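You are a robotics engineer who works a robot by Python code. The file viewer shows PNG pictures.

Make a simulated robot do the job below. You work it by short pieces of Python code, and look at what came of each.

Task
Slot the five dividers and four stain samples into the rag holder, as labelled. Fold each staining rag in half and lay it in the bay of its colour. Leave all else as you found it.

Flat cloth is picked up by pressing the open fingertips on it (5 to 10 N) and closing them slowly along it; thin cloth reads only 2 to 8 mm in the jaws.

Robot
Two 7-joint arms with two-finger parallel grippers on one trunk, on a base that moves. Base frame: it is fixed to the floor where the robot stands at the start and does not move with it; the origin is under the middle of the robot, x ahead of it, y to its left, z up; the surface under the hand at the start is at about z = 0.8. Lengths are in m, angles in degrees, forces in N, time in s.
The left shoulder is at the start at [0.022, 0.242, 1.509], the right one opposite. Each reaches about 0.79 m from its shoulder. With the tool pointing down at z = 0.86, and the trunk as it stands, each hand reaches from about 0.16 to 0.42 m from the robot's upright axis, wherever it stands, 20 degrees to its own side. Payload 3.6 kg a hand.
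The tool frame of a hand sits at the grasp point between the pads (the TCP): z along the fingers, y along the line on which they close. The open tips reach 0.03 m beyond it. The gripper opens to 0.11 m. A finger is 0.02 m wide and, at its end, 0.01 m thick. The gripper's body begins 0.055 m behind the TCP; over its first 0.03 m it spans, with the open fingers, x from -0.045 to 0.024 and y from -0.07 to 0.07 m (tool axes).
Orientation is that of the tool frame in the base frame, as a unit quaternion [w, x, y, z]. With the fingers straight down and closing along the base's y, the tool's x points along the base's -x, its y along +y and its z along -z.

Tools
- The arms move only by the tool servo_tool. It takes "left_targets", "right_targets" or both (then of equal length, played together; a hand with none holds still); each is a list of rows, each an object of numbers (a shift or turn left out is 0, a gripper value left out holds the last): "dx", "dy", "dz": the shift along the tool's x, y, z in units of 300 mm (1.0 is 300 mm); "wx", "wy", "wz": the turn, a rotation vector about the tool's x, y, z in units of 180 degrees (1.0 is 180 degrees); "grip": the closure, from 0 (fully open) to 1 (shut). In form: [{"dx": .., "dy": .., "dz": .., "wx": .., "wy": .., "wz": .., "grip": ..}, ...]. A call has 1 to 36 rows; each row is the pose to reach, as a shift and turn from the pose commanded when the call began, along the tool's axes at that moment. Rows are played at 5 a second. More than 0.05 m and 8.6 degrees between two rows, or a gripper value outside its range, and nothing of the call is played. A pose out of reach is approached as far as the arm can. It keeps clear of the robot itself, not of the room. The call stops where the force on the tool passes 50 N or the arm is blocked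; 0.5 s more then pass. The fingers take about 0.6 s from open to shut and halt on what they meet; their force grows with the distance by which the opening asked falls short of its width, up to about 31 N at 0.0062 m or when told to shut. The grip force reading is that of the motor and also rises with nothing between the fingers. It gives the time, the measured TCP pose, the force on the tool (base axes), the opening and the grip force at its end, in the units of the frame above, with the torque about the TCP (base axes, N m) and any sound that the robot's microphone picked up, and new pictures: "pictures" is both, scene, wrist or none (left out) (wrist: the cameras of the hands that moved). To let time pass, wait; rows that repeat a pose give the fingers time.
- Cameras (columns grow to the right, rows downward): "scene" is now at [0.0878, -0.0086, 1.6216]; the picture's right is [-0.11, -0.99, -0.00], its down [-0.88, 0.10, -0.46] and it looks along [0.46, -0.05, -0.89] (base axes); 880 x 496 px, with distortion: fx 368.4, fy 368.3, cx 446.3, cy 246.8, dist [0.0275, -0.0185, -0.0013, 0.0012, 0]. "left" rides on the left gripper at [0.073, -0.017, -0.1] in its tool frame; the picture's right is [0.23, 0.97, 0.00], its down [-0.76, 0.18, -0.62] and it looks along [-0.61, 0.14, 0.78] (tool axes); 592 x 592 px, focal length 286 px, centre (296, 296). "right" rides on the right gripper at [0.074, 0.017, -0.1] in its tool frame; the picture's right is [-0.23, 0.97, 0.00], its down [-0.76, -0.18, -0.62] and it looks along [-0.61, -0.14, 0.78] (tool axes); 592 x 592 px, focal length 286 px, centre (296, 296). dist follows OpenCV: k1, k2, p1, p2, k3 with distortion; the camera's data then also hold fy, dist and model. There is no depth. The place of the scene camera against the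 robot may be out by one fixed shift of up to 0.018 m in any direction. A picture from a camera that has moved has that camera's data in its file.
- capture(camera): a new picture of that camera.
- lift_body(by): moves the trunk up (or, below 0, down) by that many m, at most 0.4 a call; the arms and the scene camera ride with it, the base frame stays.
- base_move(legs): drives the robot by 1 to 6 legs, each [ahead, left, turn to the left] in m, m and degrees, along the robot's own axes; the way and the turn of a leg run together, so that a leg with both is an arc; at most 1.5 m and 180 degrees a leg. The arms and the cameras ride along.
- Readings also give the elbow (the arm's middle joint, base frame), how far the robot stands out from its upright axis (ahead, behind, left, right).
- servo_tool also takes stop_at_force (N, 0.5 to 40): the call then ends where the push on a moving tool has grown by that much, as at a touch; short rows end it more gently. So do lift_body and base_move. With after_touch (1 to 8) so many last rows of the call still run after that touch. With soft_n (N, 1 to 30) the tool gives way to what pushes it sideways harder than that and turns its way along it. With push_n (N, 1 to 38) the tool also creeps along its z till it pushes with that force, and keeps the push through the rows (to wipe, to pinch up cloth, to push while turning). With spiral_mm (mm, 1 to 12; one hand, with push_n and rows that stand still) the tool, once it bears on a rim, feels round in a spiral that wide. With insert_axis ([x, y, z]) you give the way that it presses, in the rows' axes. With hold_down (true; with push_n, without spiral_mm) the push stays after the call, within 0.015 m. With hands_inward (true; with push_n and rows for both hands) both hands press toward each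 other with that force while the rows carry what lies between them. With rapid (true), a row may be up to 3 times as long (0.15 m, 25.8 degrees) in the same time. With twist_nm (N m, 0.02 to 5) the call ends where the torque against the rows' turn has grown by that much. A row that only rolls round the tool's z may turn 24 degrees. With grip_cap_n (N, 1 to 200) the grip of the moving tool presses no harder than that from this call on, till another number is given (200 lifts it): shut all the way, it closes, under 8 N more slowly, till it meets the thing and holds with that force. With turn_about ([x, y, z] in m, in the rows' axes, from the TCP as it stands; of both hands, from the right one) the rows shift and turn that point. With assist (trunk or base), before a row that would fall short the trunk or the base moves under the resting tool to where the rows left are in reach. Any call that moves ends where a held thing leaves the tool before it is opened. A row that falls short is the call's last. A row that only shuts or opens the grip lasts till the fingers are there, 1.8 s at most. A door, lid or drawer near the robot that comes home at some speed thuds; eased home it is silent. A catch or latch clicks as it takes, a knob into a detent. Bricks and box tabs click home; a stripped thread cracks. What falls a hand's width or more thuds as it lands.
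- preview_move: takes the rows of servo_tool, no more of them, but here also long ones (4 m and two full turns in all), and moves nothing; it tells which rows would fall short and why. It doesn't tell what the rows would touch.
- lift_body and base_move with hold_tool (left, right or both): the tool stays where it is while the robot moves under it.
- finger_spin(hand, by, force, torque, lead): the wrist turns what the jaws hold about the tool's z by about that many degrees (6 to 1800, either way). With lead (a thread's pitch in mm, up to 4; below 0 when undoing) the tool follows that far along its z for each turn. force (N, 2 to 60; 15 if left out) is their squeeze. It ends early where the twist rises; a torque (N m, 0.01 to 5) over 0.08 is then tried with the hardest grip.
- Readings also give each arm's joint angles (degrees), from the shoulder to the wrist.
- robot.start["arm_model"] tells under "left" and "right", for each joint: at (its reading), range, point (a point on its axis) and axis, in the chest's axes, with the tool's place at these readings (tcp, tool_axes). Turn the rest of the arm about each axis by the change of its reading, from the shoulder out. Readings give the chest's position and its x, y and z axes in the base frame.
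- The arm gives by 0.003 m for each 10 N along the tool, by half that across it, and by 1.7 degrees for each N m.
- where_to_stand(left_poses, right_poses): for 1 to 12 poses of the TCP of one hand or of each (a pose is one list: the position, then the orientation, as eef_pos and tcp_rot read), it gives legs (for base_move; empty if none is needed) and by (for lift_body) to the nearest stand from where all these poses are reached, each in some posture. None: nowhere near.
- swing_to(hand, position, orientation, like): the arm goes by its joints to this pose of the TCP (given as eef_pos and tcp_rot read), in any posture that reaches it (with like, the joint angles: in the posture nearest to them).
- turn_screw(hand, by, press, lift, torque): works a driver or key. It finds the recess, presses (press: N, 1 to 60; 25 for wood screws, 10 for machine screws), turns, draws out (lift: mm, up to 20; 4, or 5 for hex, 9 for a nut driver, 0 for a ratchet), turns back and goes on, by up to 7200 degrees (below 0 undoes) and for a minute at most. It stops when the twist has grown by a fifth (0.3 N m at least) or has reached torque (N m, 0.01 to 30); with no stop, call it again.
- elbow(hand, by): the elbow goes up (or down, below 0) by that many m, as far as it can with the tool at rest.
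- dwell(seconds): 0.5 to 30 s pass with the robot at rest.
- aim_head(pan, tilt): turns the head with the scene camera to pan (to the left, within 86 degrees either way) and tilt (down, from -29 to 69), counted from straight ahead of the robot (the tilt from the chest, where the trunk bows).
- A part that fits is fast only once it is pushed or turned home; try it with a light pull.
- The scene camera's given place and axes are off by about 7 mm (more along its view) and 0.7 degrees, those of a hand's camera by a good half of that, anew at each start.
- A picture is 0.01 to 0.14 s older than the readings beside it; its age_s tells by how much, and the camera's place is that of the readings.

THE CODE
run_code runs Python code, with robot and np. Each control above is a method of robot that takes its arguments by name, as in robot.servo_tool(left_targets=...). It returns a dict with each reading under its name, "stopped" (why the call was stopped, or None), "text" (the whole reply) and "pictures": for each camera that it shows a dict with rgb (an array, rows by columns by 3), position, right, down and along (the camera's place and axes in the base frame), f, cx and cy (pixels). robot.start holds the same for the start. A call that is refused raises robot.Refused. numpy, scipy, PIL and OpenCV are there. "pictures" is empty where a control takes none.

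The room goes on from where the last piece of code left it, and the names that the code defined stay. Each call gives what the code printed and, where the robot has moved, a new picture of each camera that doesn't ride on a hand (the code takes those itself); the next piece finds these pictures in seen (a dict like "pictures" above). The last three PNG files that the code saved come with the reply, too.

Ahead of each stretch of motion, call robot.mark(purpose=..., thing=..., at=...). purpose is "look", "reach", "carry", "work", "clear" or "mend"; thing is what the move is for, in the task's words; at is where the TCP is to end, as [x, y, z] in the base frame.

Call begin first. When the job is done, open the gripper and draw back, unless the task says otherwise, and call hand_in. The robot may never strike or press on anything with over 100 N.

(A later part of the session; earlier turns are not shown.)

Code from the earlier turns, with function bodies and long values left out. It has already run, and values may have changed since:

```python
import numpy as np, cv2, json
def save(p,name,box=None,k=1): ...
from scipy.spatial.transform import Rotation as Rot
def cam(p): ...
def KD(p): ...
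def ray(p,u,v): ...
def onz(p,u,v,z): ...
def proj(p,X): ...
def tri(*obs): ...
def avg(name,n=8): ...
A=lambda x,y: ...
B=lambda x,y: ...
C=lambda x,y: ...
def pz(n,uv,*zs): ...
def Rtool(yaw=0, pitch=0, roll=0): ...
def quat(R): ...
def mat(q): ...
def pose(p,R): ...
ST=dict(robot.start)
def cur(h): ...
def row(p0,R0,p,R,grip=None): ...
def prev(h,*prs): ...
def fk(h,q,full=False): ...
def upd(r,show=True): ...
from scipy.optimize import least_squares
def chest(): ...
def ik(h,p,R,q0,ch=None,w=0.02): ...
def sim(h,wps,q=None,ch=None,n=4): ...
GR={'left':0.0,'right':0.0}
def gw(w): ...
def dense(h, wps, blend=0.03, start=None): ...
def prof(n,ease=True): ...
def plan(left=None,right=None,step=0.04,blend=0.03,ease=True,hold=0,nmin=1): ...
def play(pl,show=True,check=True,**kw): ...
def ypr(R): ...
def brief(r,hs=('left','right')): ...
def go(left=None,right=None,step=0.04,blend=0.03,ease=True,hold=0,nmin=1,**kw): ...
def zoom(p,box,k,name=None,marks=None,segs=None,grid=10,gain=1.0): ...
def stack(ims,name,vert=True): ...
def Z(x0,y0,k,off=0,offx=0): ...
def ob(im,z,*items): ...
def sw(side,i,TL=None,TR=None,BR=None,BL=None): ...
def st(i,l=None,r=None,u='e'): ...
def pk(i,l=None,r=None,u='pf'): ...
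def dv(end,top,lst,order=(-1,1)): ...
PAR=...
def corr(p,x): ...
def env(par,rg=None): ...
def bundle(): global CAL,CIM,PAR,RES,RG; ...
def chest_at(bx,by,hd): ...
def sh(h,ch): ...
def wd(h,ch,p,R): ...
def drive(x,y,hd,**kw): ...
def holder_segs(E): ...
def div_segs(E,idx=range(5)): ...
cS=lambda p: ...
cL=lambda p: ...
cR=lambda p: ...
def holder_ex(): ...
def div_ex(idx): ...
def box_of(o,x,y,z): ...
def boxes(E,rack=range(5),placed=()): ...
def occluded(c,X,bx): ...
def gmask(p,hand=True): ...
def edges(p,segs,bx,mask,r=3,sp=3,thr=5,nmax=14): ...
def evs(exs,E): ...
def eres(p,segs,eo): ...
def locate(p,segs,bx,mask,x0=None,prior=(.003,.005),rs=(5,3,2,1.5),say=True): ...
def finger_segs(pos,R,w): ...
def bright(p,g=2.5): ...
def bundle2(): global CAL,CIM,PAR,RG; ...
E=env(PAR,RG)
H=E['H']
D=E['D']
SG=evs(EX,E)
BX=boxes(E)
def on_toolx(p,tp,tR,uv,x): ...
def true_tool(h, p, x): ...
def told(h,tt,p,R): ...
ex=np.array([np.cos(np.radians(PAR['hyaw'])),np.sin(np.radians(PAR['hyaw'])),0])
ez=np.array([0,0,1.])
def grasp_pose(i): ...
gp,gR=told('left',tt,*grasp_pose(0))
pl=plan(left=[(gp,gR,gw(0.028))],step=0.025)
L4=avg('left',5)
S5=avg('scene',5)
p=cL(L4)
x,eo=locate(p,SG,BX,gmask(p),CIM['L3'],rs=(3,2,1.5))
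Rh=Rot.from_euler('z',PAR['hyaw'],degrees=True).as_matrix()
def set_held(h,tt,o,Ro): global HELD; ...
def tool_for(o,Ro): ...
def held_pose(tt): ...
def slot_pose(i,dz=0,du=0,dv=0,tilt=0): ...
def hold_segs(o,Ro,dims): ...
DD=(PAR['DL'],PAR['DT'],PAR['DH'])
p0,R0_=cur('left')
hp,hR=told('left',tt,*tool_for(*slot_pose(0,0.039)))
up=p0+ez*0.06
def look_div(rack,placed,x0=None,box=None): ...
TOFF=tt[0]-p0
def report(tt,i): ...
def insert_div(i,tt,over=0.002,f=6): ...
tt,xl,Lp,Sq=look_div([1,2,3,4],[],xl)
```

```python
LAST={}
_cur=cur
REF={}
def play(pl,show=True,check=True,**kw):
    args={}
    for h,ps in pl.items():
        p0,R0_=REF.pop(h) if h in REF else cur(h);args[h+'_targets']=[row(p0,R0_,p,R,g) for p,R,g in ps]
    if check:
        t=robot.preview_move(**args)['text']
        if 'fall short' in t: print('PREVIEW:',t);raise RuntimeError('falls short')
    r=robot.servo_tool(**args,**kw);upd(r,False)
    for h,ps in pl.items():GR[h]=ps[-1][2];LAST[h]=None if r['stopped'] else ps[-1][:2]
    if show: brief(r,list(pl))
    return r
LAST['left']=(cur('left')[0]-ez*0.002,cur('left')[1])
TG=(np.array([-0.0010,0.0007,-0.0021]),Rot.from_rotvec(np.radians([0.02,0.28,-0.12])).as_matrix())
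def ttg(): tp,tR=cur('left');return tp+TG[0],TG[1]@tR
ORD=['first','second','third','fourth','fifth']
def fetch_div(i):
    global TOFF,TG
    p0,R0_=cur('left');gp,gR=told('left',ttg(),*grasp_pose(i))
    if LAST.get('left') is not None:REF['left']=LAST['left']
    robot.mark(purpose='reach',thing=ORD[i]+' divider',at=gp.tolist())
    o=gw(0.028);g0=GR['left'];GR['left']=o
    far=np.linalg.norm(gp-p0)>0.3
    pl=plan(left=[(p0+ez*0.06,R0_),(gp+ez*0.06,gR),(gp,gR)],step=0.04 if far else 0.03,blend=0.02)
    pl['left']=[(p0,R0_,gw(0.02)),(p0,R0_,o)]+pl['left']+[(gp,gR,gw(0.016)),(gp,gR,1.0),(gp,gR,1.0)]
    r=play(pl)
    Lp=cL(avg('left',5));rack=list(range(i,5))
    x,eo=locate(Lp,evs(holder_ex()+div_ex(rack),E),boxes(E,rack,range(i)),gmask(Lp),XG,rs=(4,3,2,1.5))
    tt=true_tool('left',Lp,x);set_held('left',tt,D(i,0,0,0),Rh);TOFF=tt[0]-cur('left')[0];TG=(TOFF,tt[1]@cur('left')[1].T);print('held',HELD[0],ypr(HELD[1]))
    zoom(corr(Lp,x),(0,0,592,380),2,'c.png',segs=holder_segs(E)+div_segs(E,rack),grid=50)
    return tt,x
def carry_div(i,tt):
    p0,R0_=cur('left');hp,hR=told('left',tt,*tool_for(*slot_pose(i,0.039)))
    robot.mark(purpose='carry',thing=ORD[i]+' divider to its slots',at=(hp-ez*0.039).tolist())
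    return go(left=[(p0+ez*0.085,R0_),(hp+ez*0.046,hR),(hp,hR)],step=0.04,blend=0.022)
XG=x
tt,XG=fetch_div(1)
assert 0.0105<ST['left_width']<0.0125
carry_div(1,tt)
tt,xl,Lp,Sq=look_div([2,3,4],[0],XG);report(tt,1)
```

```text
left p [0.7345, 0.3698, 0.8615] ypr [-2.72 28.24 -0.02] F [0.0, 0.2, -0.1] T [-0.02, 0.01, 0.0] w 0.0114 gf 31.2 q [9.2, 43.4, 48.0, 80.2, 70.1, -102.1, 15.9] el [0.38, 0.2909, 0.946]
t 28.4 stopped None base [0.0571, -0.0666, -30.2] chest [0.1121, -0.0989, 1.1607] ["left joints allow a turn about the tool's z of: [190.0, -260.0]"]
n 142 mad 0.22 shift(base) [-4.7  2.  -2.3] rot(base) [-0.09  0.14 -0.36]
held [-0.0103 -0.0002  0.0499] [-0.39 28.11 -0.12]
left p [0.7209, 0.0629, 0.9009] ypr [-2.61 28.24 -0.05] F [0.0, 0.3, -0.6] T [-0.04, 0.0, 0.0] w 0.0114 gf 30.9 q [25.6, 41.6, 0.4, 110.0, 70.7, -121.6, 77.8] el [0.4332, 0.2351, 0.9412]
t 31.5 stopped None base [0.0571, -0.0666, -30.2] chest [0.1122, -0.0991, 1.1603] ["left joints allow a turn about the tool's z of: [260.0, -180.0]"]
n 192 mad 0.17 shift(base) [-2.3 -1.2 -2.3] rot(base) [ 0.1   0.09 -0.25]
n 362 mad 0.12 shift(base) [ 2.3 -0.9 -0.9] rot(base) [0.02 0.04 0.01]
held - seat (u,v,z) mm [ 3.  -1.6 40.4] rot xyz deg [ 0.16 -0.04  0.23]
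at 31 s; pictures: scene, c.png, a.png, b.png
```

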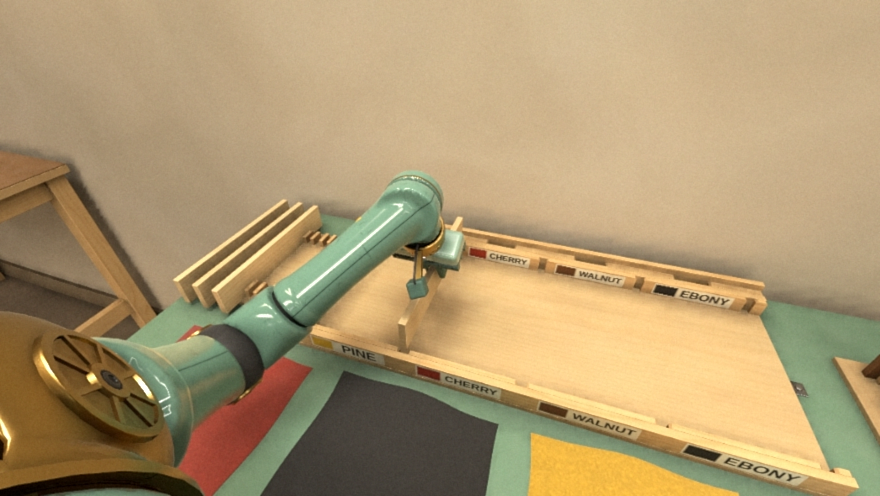

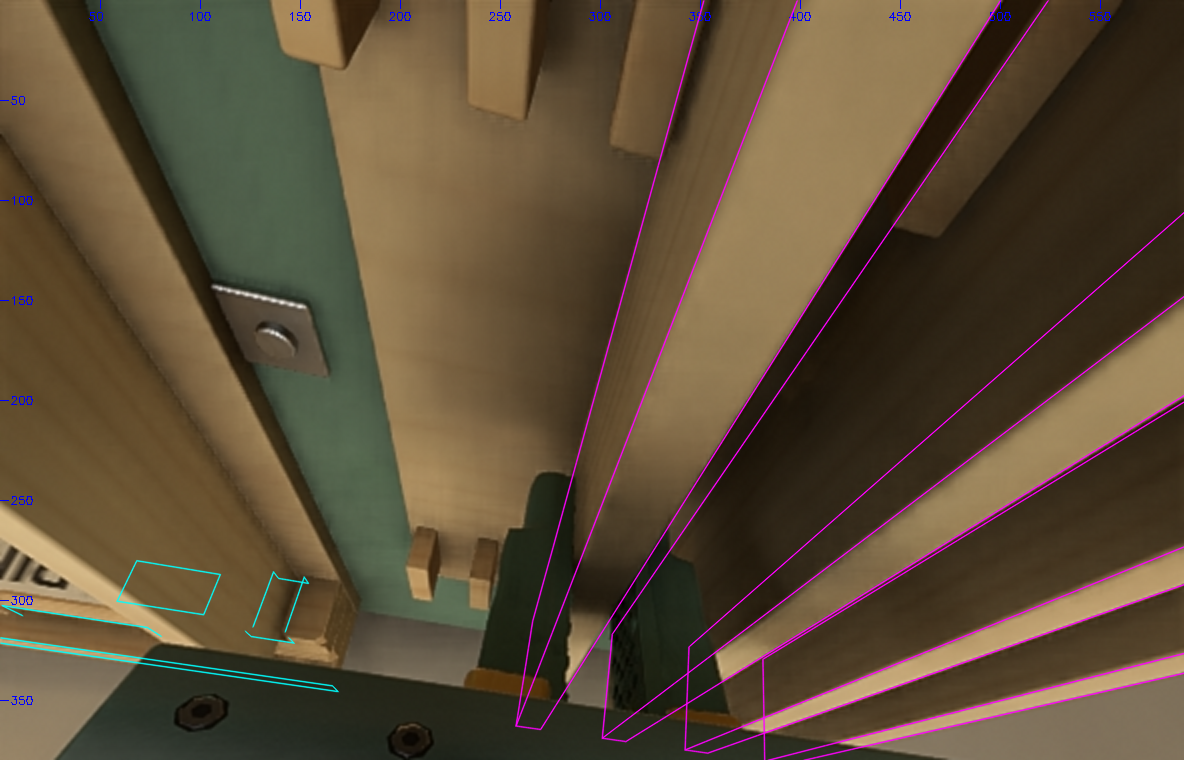

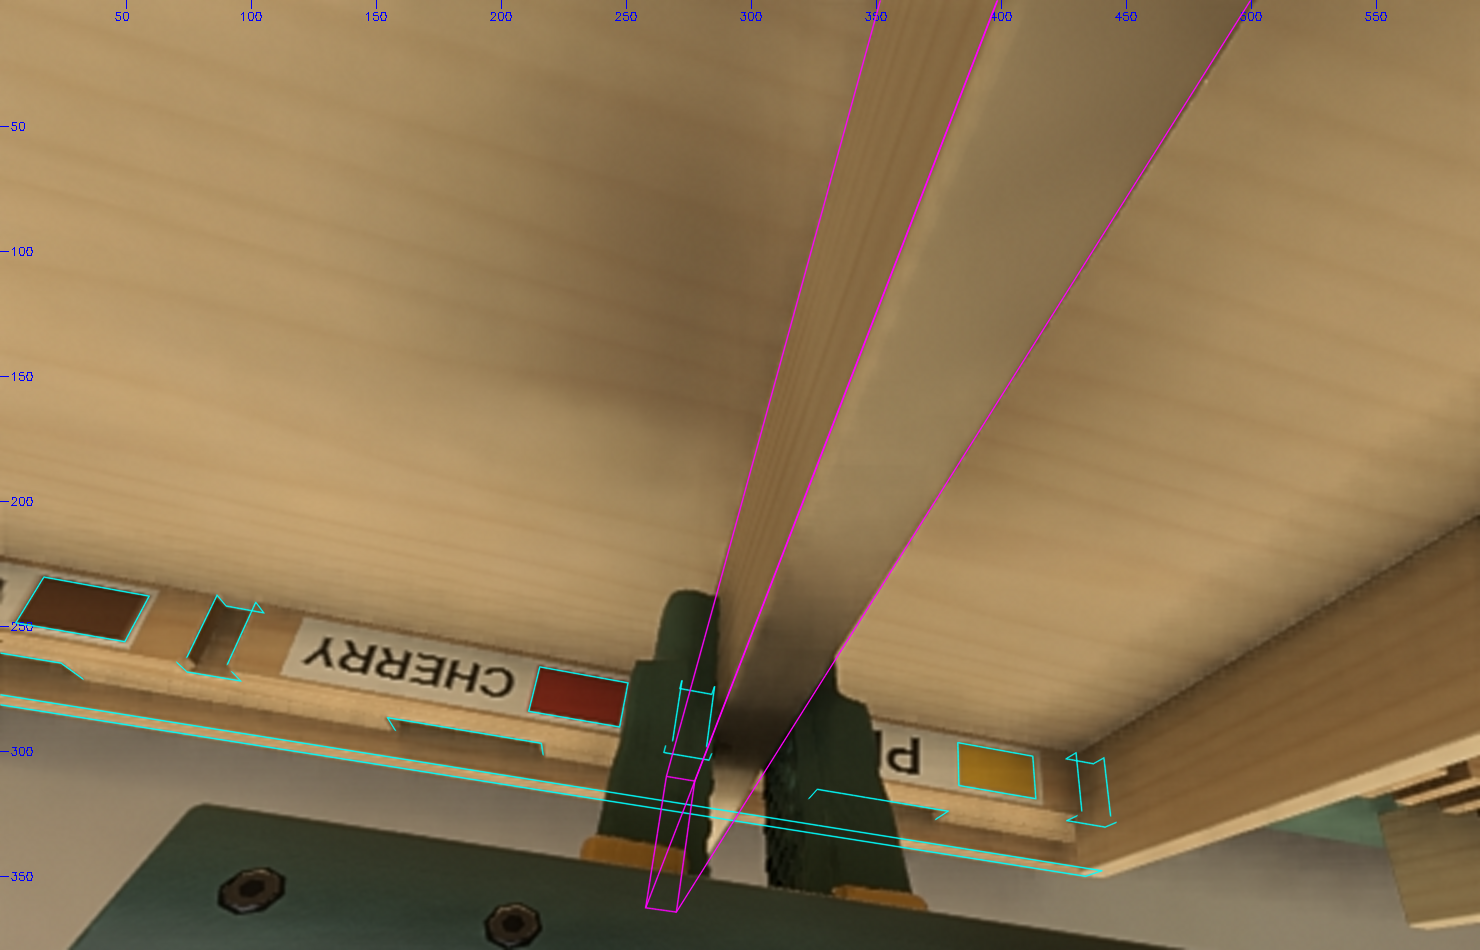

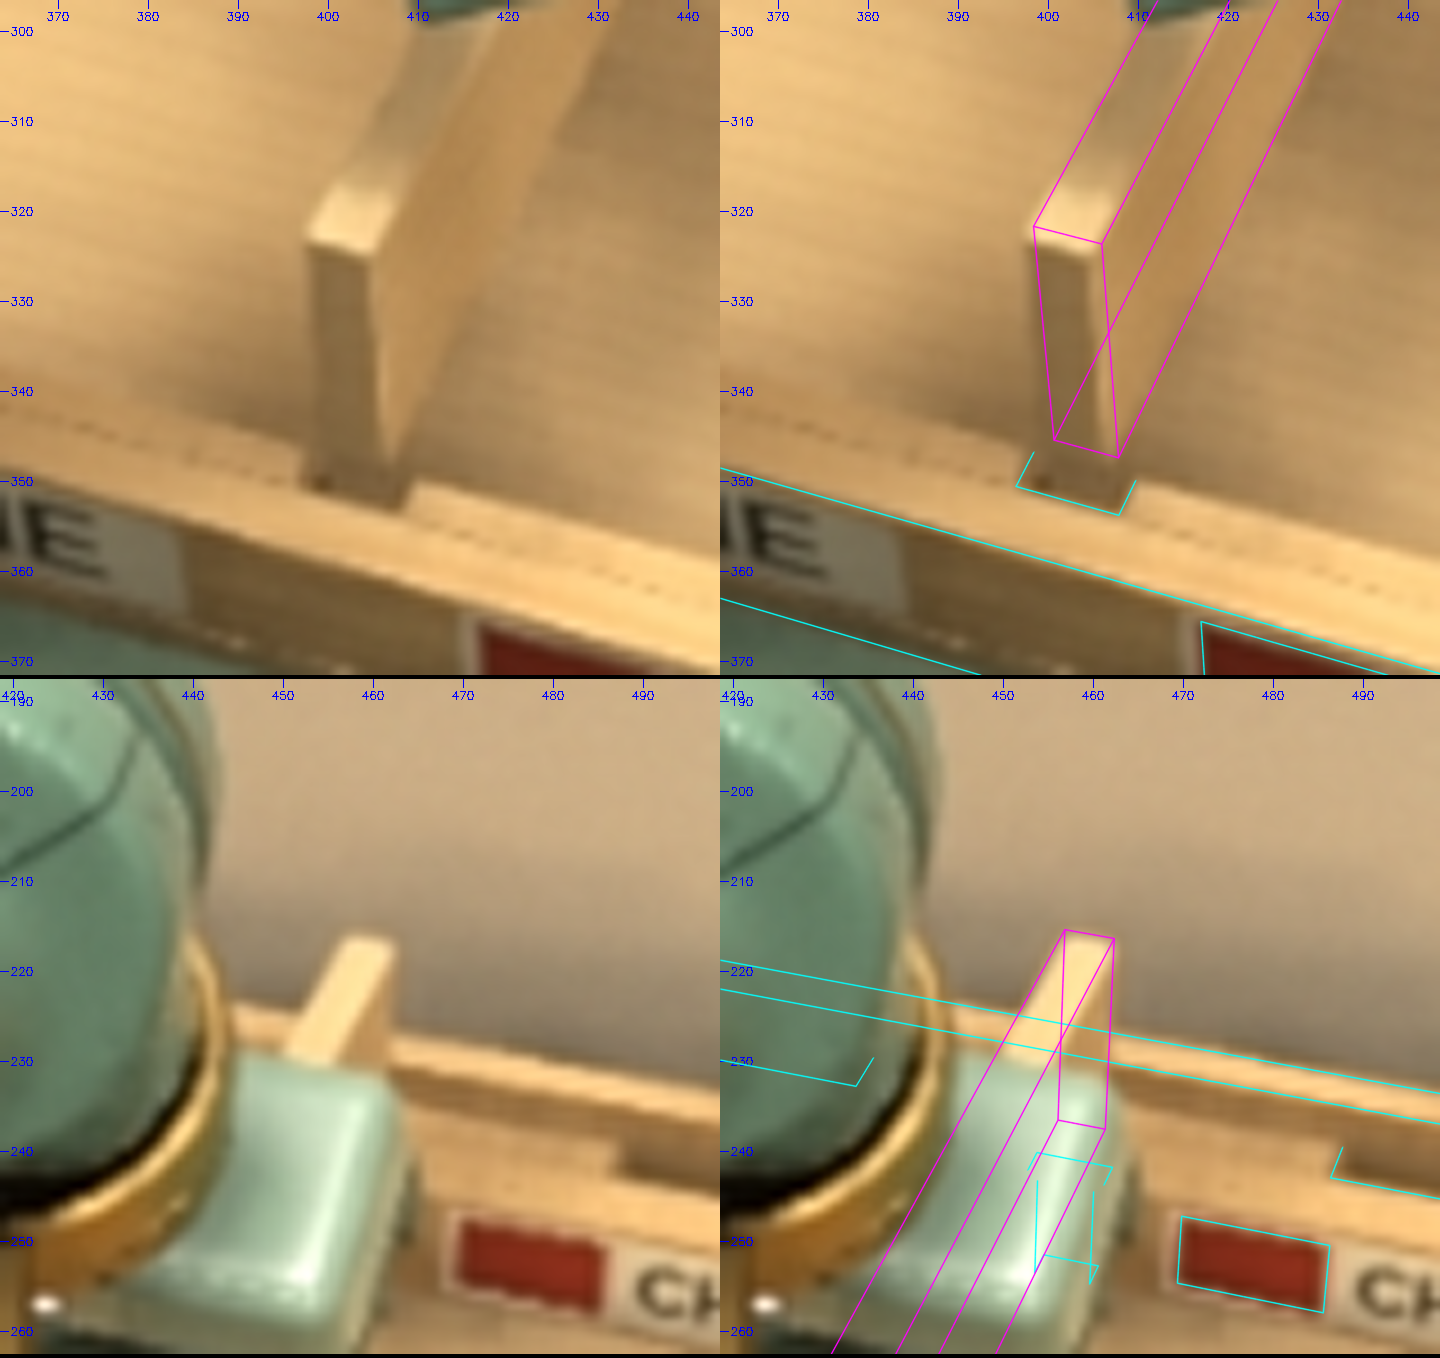

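```python
def fit_held(tt,Sq,bx=(),dims=None,pr=(.004,.0006,.0006,.003,.003),say=True):
    dims=dims or DD;o,Ro=held_pose(tt);pr=np.array(pr)
    def mk(y):
        sg,hb=hold_segs(o+Ro@y[:3],Ro@Rot.from_rotvec([0,y[3],y[4]]).as_matrix(),dims);return sg,hb
    y=np.zeros(5);m=gmask(Sq,False)
    for r in(2.5,2,1.5):
        sg,hb=mk(y);eo=edges(Sq,sg,list(bx)+[hb],m,r,sp=1.5,thr=7,nmax=25)
        y=least_squares(lambda y:np.r_[eres(Sq,mk(y)[0],eo)/.6,y/pr],y,loss='cauchy',x_scale=pr).x
    if say:print('held fit n',len(eo),'duvz',(y[:3]*1000).round(1),'pitch,yaw',np.degrees(y[3:]).round(2),'mad',np.median(abs(eres(Sq,mk(y)[0],eo))).round(2))
    return y
y=fit_held(tt,Sq,boxes(E,[2,3,4],[0]))
HELD[0][0]=-0.0066
y=fit_held(tt,Sq,boxes(E,[2,3,4],[0]));report(tt,1)
def show_held(tt,Sq,dims=None,name='b.png'):
    dims=dims or DD;o,Ro=held_pose(tt);hs,_=hold_segs(o,Ro,dims);ims=[]
    for s in(-1,1):
        u,v=proj(Sq,o+Ro@[s*dims[0]/2,0,0.02]);ims.append(np.hstack([zoom(Sq,(u-40,v-35,u+40,v+30),9,segs=sgs) for sgs in (None,holder_segs(E)+[(a,b,(255,0,255)) for a,b in hs])]))
    stack(ims,name)
show_held(tt,Sq)
```

```text
held fit n 94 duvz [-3.  -0.1 -0.1] pitch,yaw [ 0.03 -0.38] mad 0.26
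held fit n 95 duvz [ 0.7 -0.1 -0.1] pitch,yaw [ 0.04 -0.38] mad 0.27
held - seat (u,v,z) mm [-0.8 -1.6 40.4] rot xyz deg [ 0.16 -0.04  0.23]
at 31 s; pictures: b.png
```

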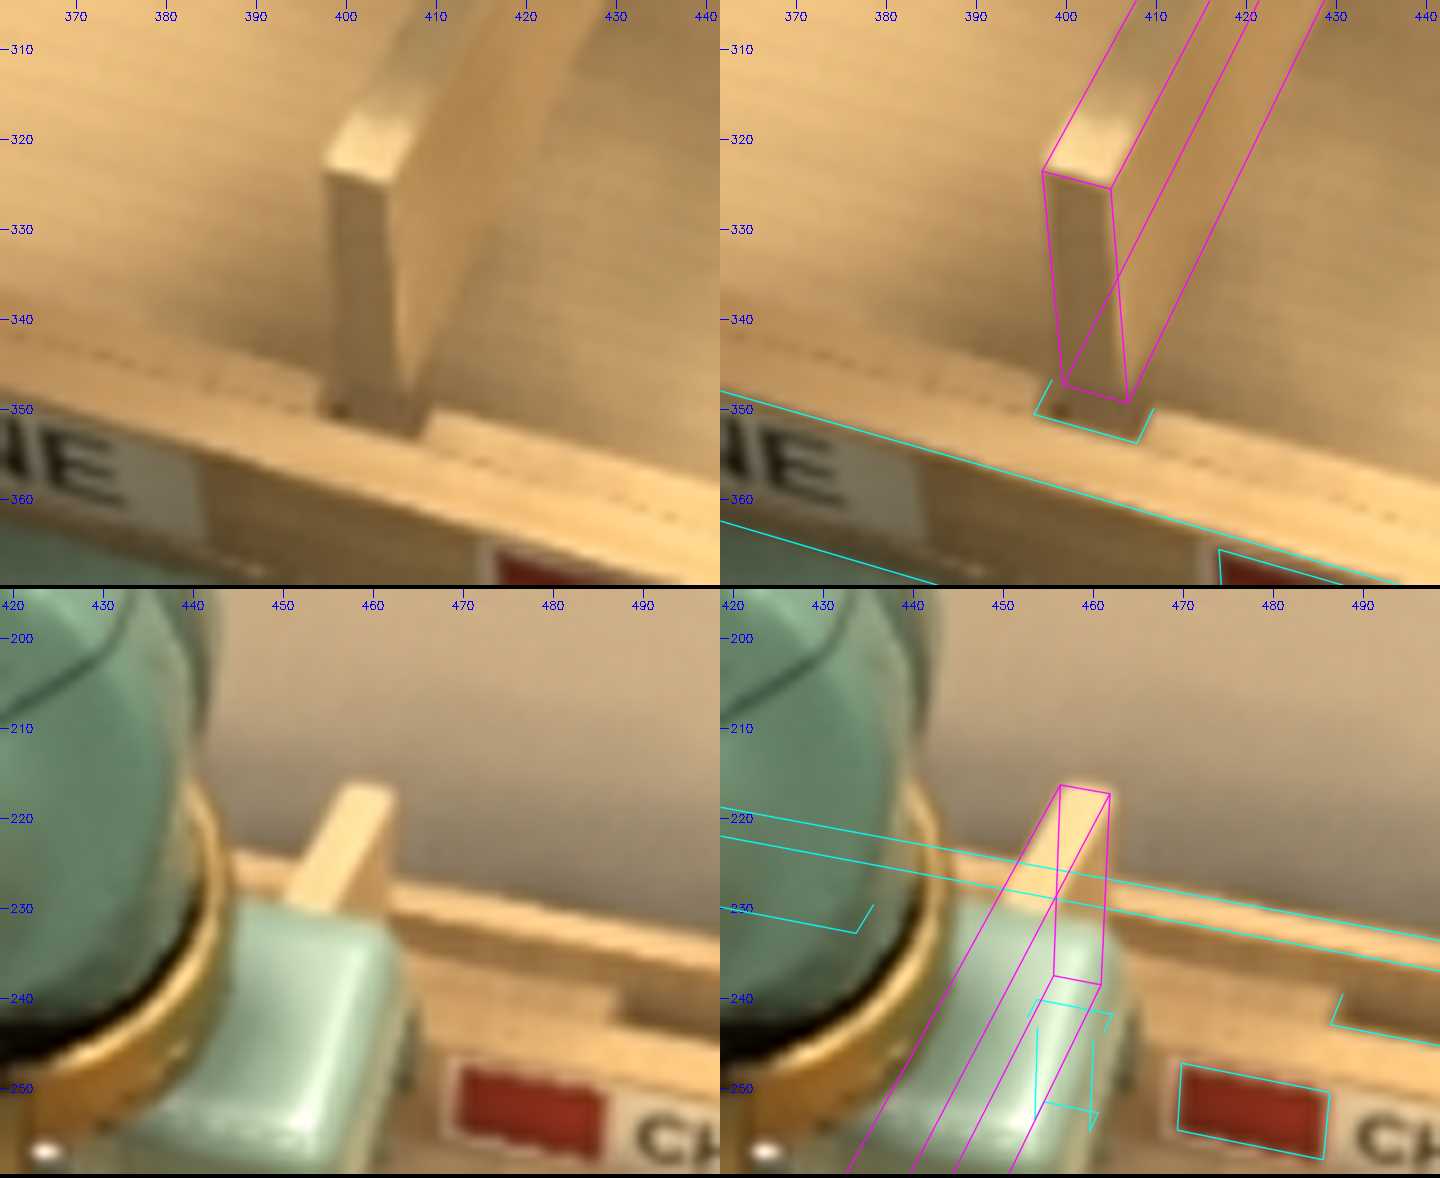

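```python
def apply_fit(tt,y,k=0.8):
    o,Ro=held_pose(tt);y=np.array(y)*k
    set_held('left',tt,o+Ro@y[:3],Ro@Rot.from_rotvec([0,y[3],y[4]]).as_matrix())
apply_fit(tt,y);report(tt,1)
r=insert_div(1,tt)
Sp=cS(avg('scene',4));zoom(Sp,(270,180,530,400),4,'a.png',grid=50)
```

```text
held - seat (u,v,z) mm [-0.2 -1.7 40.3] rot xyz deg [ 0.16 -0.   -0.07]
left p [0.7212, 0.0642, 0.8764] ypr [-2.62 28.86 -0.51] F [-0.8, 0.4, 1.1] T [-0.03, -0.25, -0.01] w 0.0114 gf 31.7 q [22.4, 40.7, 0.5, 108.7, 65.1, -114.3, 73.5] el [0.4211, 0.2368, 0.9331]
t 33.4 stopped stopped in row 7 (left hand): the force on the tool changed by as much as was asked; the commanded pose now lies on the row's line, as far along as the tool got base [0.0571, -0.0666, -30.2] chest [0.1119, -0.0992, 1.1602] ["left joints allow a turn about the tool's z of: [260.0, -180.0]", "stopped in row 7 (left hand): the force on the tool changed by as much as was asked; the commanded pose now lies on the row's line, as far along as the tool got"]
above seat mm [ 0.  -0.4 15.8]
at 33 s; pictures: scene, a.png
```

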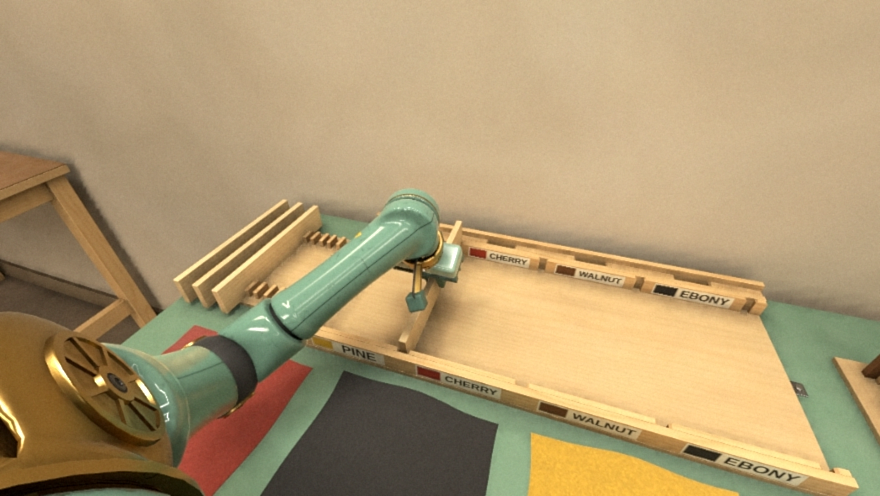

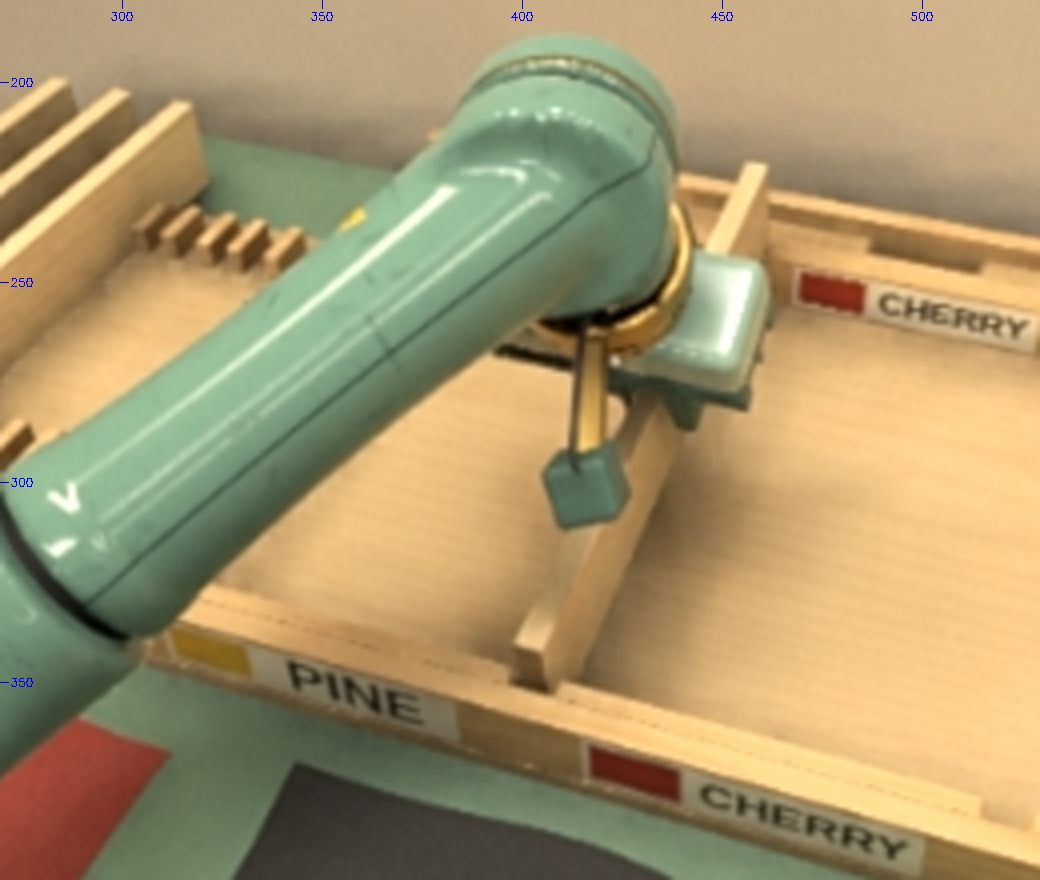

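```python
def snap(rack,placed,x0):
    Lp=cL(avg('left',5));Sp=cS(avg('scene',8))
    sg=evs(holder_ex()+div_ex(rack),E);bx=boxes(E,rack,placed)
    tp,tR=cur('left');o,Ro=held_pose((tp+TOFF,tR));hs,hb=hold_segs(o-ez*.015,Ro,(DD[0]+.006,DD[1]+.006,DD[2]+.03))
    x,eo=locate(Lp,sg,bx+[hb],gmask(Lp),x0,rs=(3,2,1.5));tt=true_tool('left',Lp,x)
    xs,eo=locate(Sp,sg,bx+[hb],gmask(Sp,False),CIM['S4'],prior=(.002,.002),rs=(3,2,1.5))
    return tt,x,corr(Lp,x),corr(Sp,xs)
tt,xl,Lq,Sq=snap([2,3,4],[0],xl)
HELD0=(HELD[0].copy(),HELD[1].copy())
def fit_two(tt,Lq,Sq,y0=None,bx=(),rsL=(10,6,3,2),rsS=(3,2.5,2,1.5)):
    o,Ro=held_pose(tt);pr=np.array([.004,.001,.004,.1,.004]);y=np.zeros(5) if y0 is None else np.array(y0,float)
    piv=Ro.T@(tt[0]-o)+np.array([0.007,0,-0.012])
    def mk(y):
        dR=Rot.from_rotvec([0,y[3],y[4]]).as_matrix();return o+Ro@(y[:3]+piv-dR@piv),Ro@dR
    for rl,rs_ in zip(rsL,rsS):
        sg,hb=hold_segs(*mk(y),DD);e1=edges(Sq,sg,list(bx)+[hb],gmask(Sq,False),rs_,sp=1.5,thr=7,nmax=25);e2=edges(Lq,sg,[hb],gmask(Lq),rl,thr=4,nmax=20)
        def f(y):
            sg=hold_segs(*mk(y),DD)[0];return np.r_[eres(Sq,sg,e1)/.5,eres(Lq,sg,e2)/1.5,y/pr]
        y=least_squares(f,y,loss='cauchy',x_scale=pr).x
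    print('fit',(y[:3]*1000).round(1),np.degrees(y[3:]).round(2));return mk(y)
o,Ro=fit_two(tt,Lq,Sq,[0,0,0,np.radians(-4.5),0],boxes(E,[2,3,4],[0]))
set_held('left',tt,o,Ro);report(tt,1)
for s in(-1,1):print('end',s,'bottom corner u,v,z mm',(Rh.T@(o+Ro@[s*DD[0]/2,0,0]-slot_pose(1)[0])*1000).round(1))
show_held(tt,Sq);zoom(Lq,(0,0,592,380),2,'a.png',segs=holder_segs(E)+[(a,b,(255,0,255)) for a,b in hold_segs(o,Ro,DD)[0]],grid=50)
```

```text
n 172 mad 0.22 shift(base) [-2.4 -1.  -2.9] rot(base) [ 0.05  0.05 -0.24]
n 361 mad 0.12 shift(base) [ 2.3 -0.8 -0.9] rot(base) [0.01 0.04 0.  ]
fit [ 0.5 -0.2  0.4] [-5.52 -0.27]
held - seat (u,v,z) mm [ 4.7 -1.  16. ] rot xyz deg [-0.35 -6.2  -0.33]
end -1 bottom corner u,v,z mm [-146.7   -0.2   -0.4]
end 1 bottom corner u,v,z mm [156.   -1.8  32.5]
at 33 s; pictures: b.png, a.png
```

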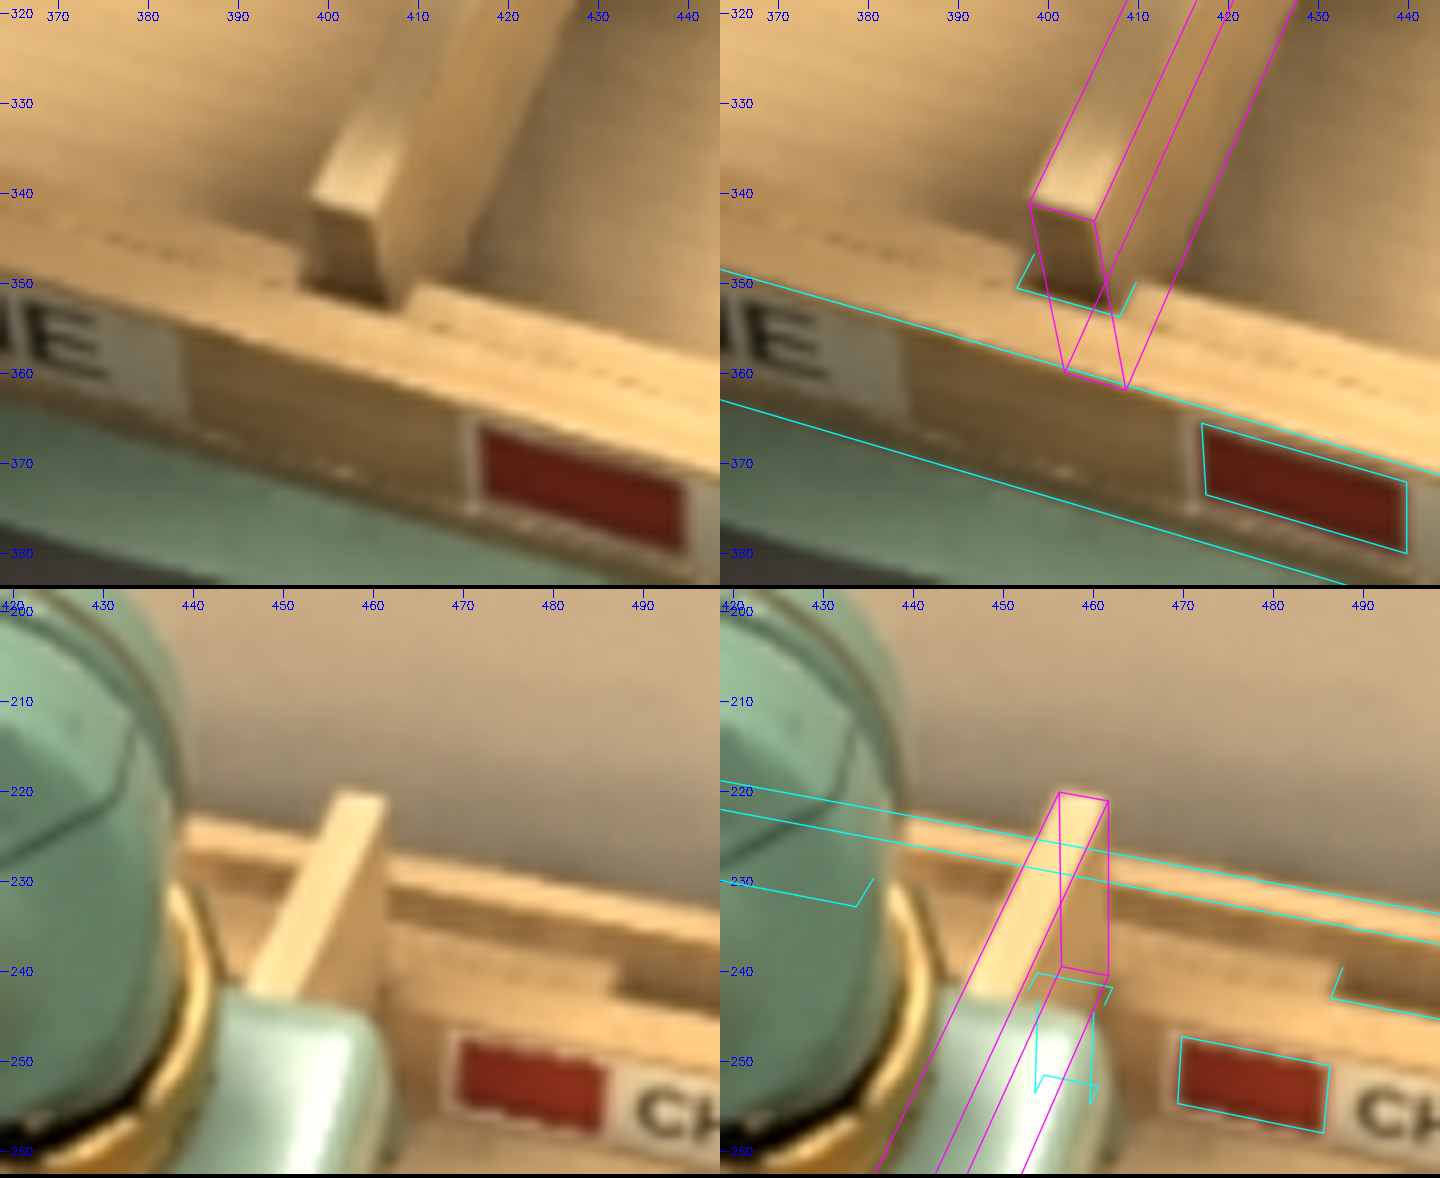

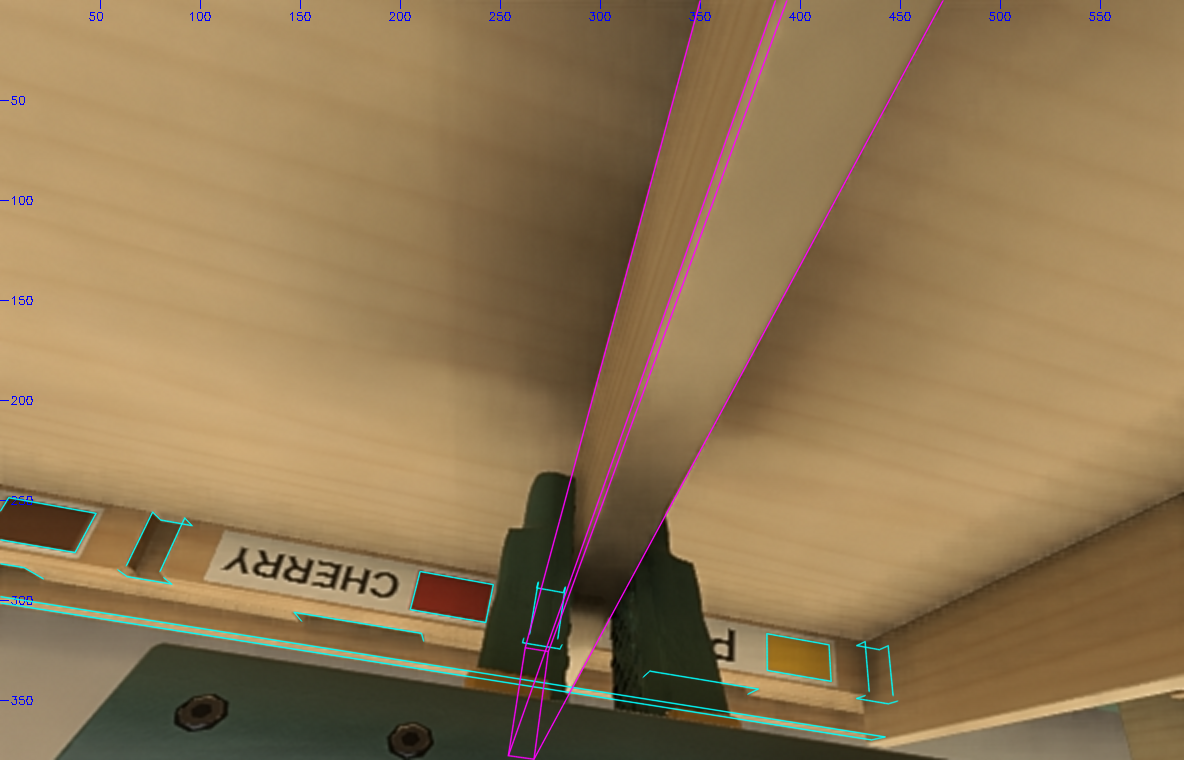

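```python
def corner_pose(i,u,z,tilt,end=-1,dv=0):
    Ro=Rh@Rot.from_euler('y',tilt,degrees=True).as_matrix()
    c=H(u,(2-i)*PAR['P']+dv,PAR['zf']+z);return c-Ro@[end*DD[0]/2,0,0],Ro
T=lambda op:told('left',tt,*tool_for(*op))
wp=[T(corner_pose(1,-.151,.0015,-6.0)),T(corner_pose(1,-.151,.0015,-5.8)),T(corner_pose(1,-.1518,.0012,-3)),T(corner_pose(1,-.1525,.0005,0)),T(slot_pose(1,-.002))]
robot.mark(purpose='mend',thing='second divider into its slots',at=wp[-1][0].tolist())
p0,R0_=cur('left');REF['left']=(p0,Rot.from_rotvec(np.radians([-0.05,0.42,0])).as_matrix()@R0_)
r=go(left=wp,step=0.005,blend=0,ease=False,stop_at_force=7)
tt,xl,Lq,Sq=snap([2,3,4],[0],xl)
o,Ro=fit_two(tt,Lq,Sq,None,boxes(E,[2,3,4],[0]));set_held('left',tt,o,Ro);report(tt,1);show_held(tt,Sq)
```

```text
left p [0.7223, 0.0654, 0.8613] ypr [-2.11 22.85 -0.04] F [-0.8, 0.9, 4.4] T [-0.03, 0.02, 0.0] w 0.0114 gf 31.1 q [25.5, 40.3, -1.3, 103.3, 70.0, -118.6, 74.7] el [0.4298, 0.229, 0.9351]
t 35.6 stopped None base [0.057, -0.0666, -30.2] chest [0.1113, -0.0991, 1.1605] ["left joints allow a turn about the tool's z of: [250.0, -190.0]"]
n 95 mad 0.15 shift(base) [-2.2 -0.2 -2.4] rot(base) [ 0.06  0.05 -0.42]
n 359 mad 0.12 shift(base) [ 2.5 -0.6 -0.9] rot(base) [0.   0.05 0.01]
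fit [ 0.1 -0.4 -0.2] [-0.22 -0.02]
held - seat (u,v,z) mm [0.9 0.9 0.1] rot xyz deg [ 0.13 -0.39 -0.05]
at 36 s; pictures: scene, b.png
```

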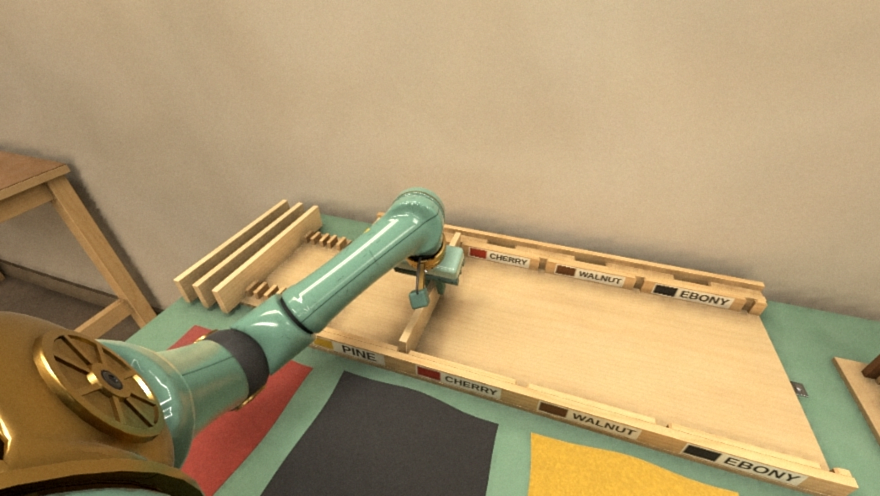

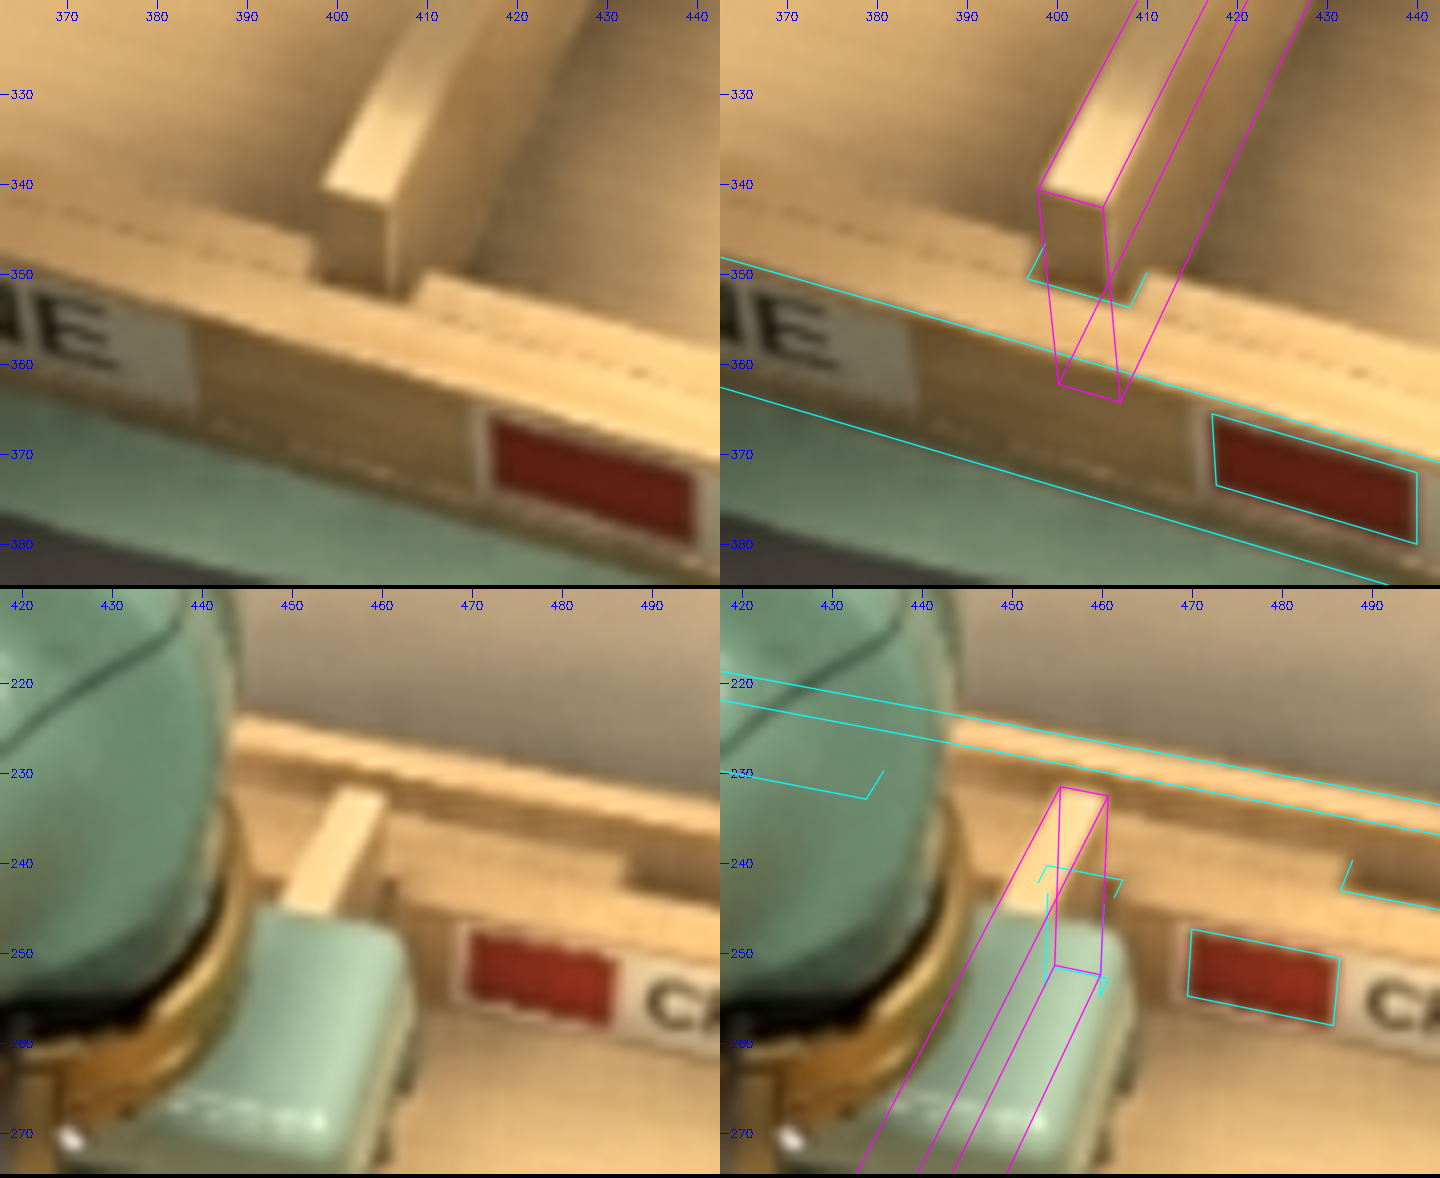

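```python
TG=(np.array([-0.0010,0.0018,-0.0023]),Rot.from_rotvec(np.radians([-0.05,0.2,-0.3])).as_matrix())
def fix_u(tt):
    global TOFF,TG
    d=(-0.001-TOFF@ex);TOFF=TOFF+ex*d;HELD[0][0]+=d;TG=(TOFF,TG[1]);return (tt[0]+ex*d,tt[1])
def hover_div(i,tt,extra=np.zeros(3)):
    hp,hR=told('left',tt,*tool_for(*corner_pose(i,-.150,.037,-2)));return hp+extra,hR
def carry_div(i,tt,extra=np.zeros(3)):
    p0,R0_=cur('left');hp,hR=hover_div(i,tt,extra)
    robot.mark(purpose='carry',thing=ORD[i]+' divider to its slots',at=(hp-ez*0.042).tolist())
    return go(left=[(p0+ez*0.085,R0_),(hp+ez*0.043,hR),(hp,hR)],step=0.04,blend=0.022)
def measure_div(i,rack):
    global tt,xl,Lq,Sq
    tt,xl,Lq,Sq=snap(rack,range(i),xl)
    o,Ro=fit_two(tt,Lq,Sq,None,boxes(E,rack,range(i)),rsL=(4,3,2),rsS=(2.5,2,1.5));set_held('left',tt,o,Ro);report(tt,i)
    for s in(-1,1):print('end',s,(Rh.T@(o+Ro@[s*DD[0]/2,0,0]-slot_pose(i)[0])*1000).round(1))
    show_held(tt,Sq);zoom(Lq,(0,0,592,380),2,'a.png',segs=holder_segs(E)+[(a,b,(255,0,255)) for a,b in hold_segs(o,Ro,DD)[0]],grid=50)
tt,_=fetch_div(2);tt=fix_u(tt);print(HELD[0])
assert 0.0105<ST['left_width']<0.0125
carry_div(2,tt,np.array([0.001,0.003,0]))
measure_div(2,[3,4])
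```

```text
left p [0.7358, 0.4115, 0.8637] ypr [-2.59 27.79  0.05] F [0.0, 1.1, 3.1] T [-0.04, 0.07, -0.03] w 0.0114 gf 30.9 q [7.9, 48.7, 49.3, 71.3, 72.6, -98.1, 9.6] el [0.385, 0.31, 0.967]
t 40.6 stopped None base [0.0571, -0.0666, -30.2] chest [0.1118, -0.0991, 1.1601] ["left joints allow a turn about the tool's z of: [180.0, -250.0]"]
n 100 mad 0.23 shift(base) [ 2.8  2.7 -2.5] rot(base) [-0.34  0.12 -0.23]
held [-0.0036  0.0004  0.0519] [-0.12 27.69 -0.3 ]
[-0.0072  0.0004  0.0519]
left p [0.7152, -0.1179, 0.9022] ypr [-2.38 30.01  0.4 ] F [-0.1, 0.3, -1.1] T [-0.04, -0.02, -0.01] w 0.0114 gf 30.9 q [48.2, 26.4, -28.2, 98.2, 61.7, -127.3, 96.7] el [0.484, 0.1121, 0.9492]
t 45.4 stopped None base [0.0571, -0.0666, -30.2] chest [0.1124, -0.0993, 1.16] ["left joints allow a turn about the tool's z of: [280.0, -130.0]"]
n 203 mad 0.13 shift(base) [-2.7 -2.  -1.8] rot(base) [ 0.06  0.02 -0.42]
n 286 mad 0.13 shift(base) [ 2.2 -0.8 -0.8] rot(base) [0.01 0.03 0.01]
fit [-0.5 -0.1  0.4] [ 0.09 -0.08]
held - seat (u,v,z) mm [ 3.9 -0.8 41. ] rot xyz deg [ 0.76 -2.21 -0.08]
end -1 [-148.3   -0.5   35.1]
end 1 [156.   -1.   46.9]
at 45 s; pictures: scene, c.png, b.png, a.png
```

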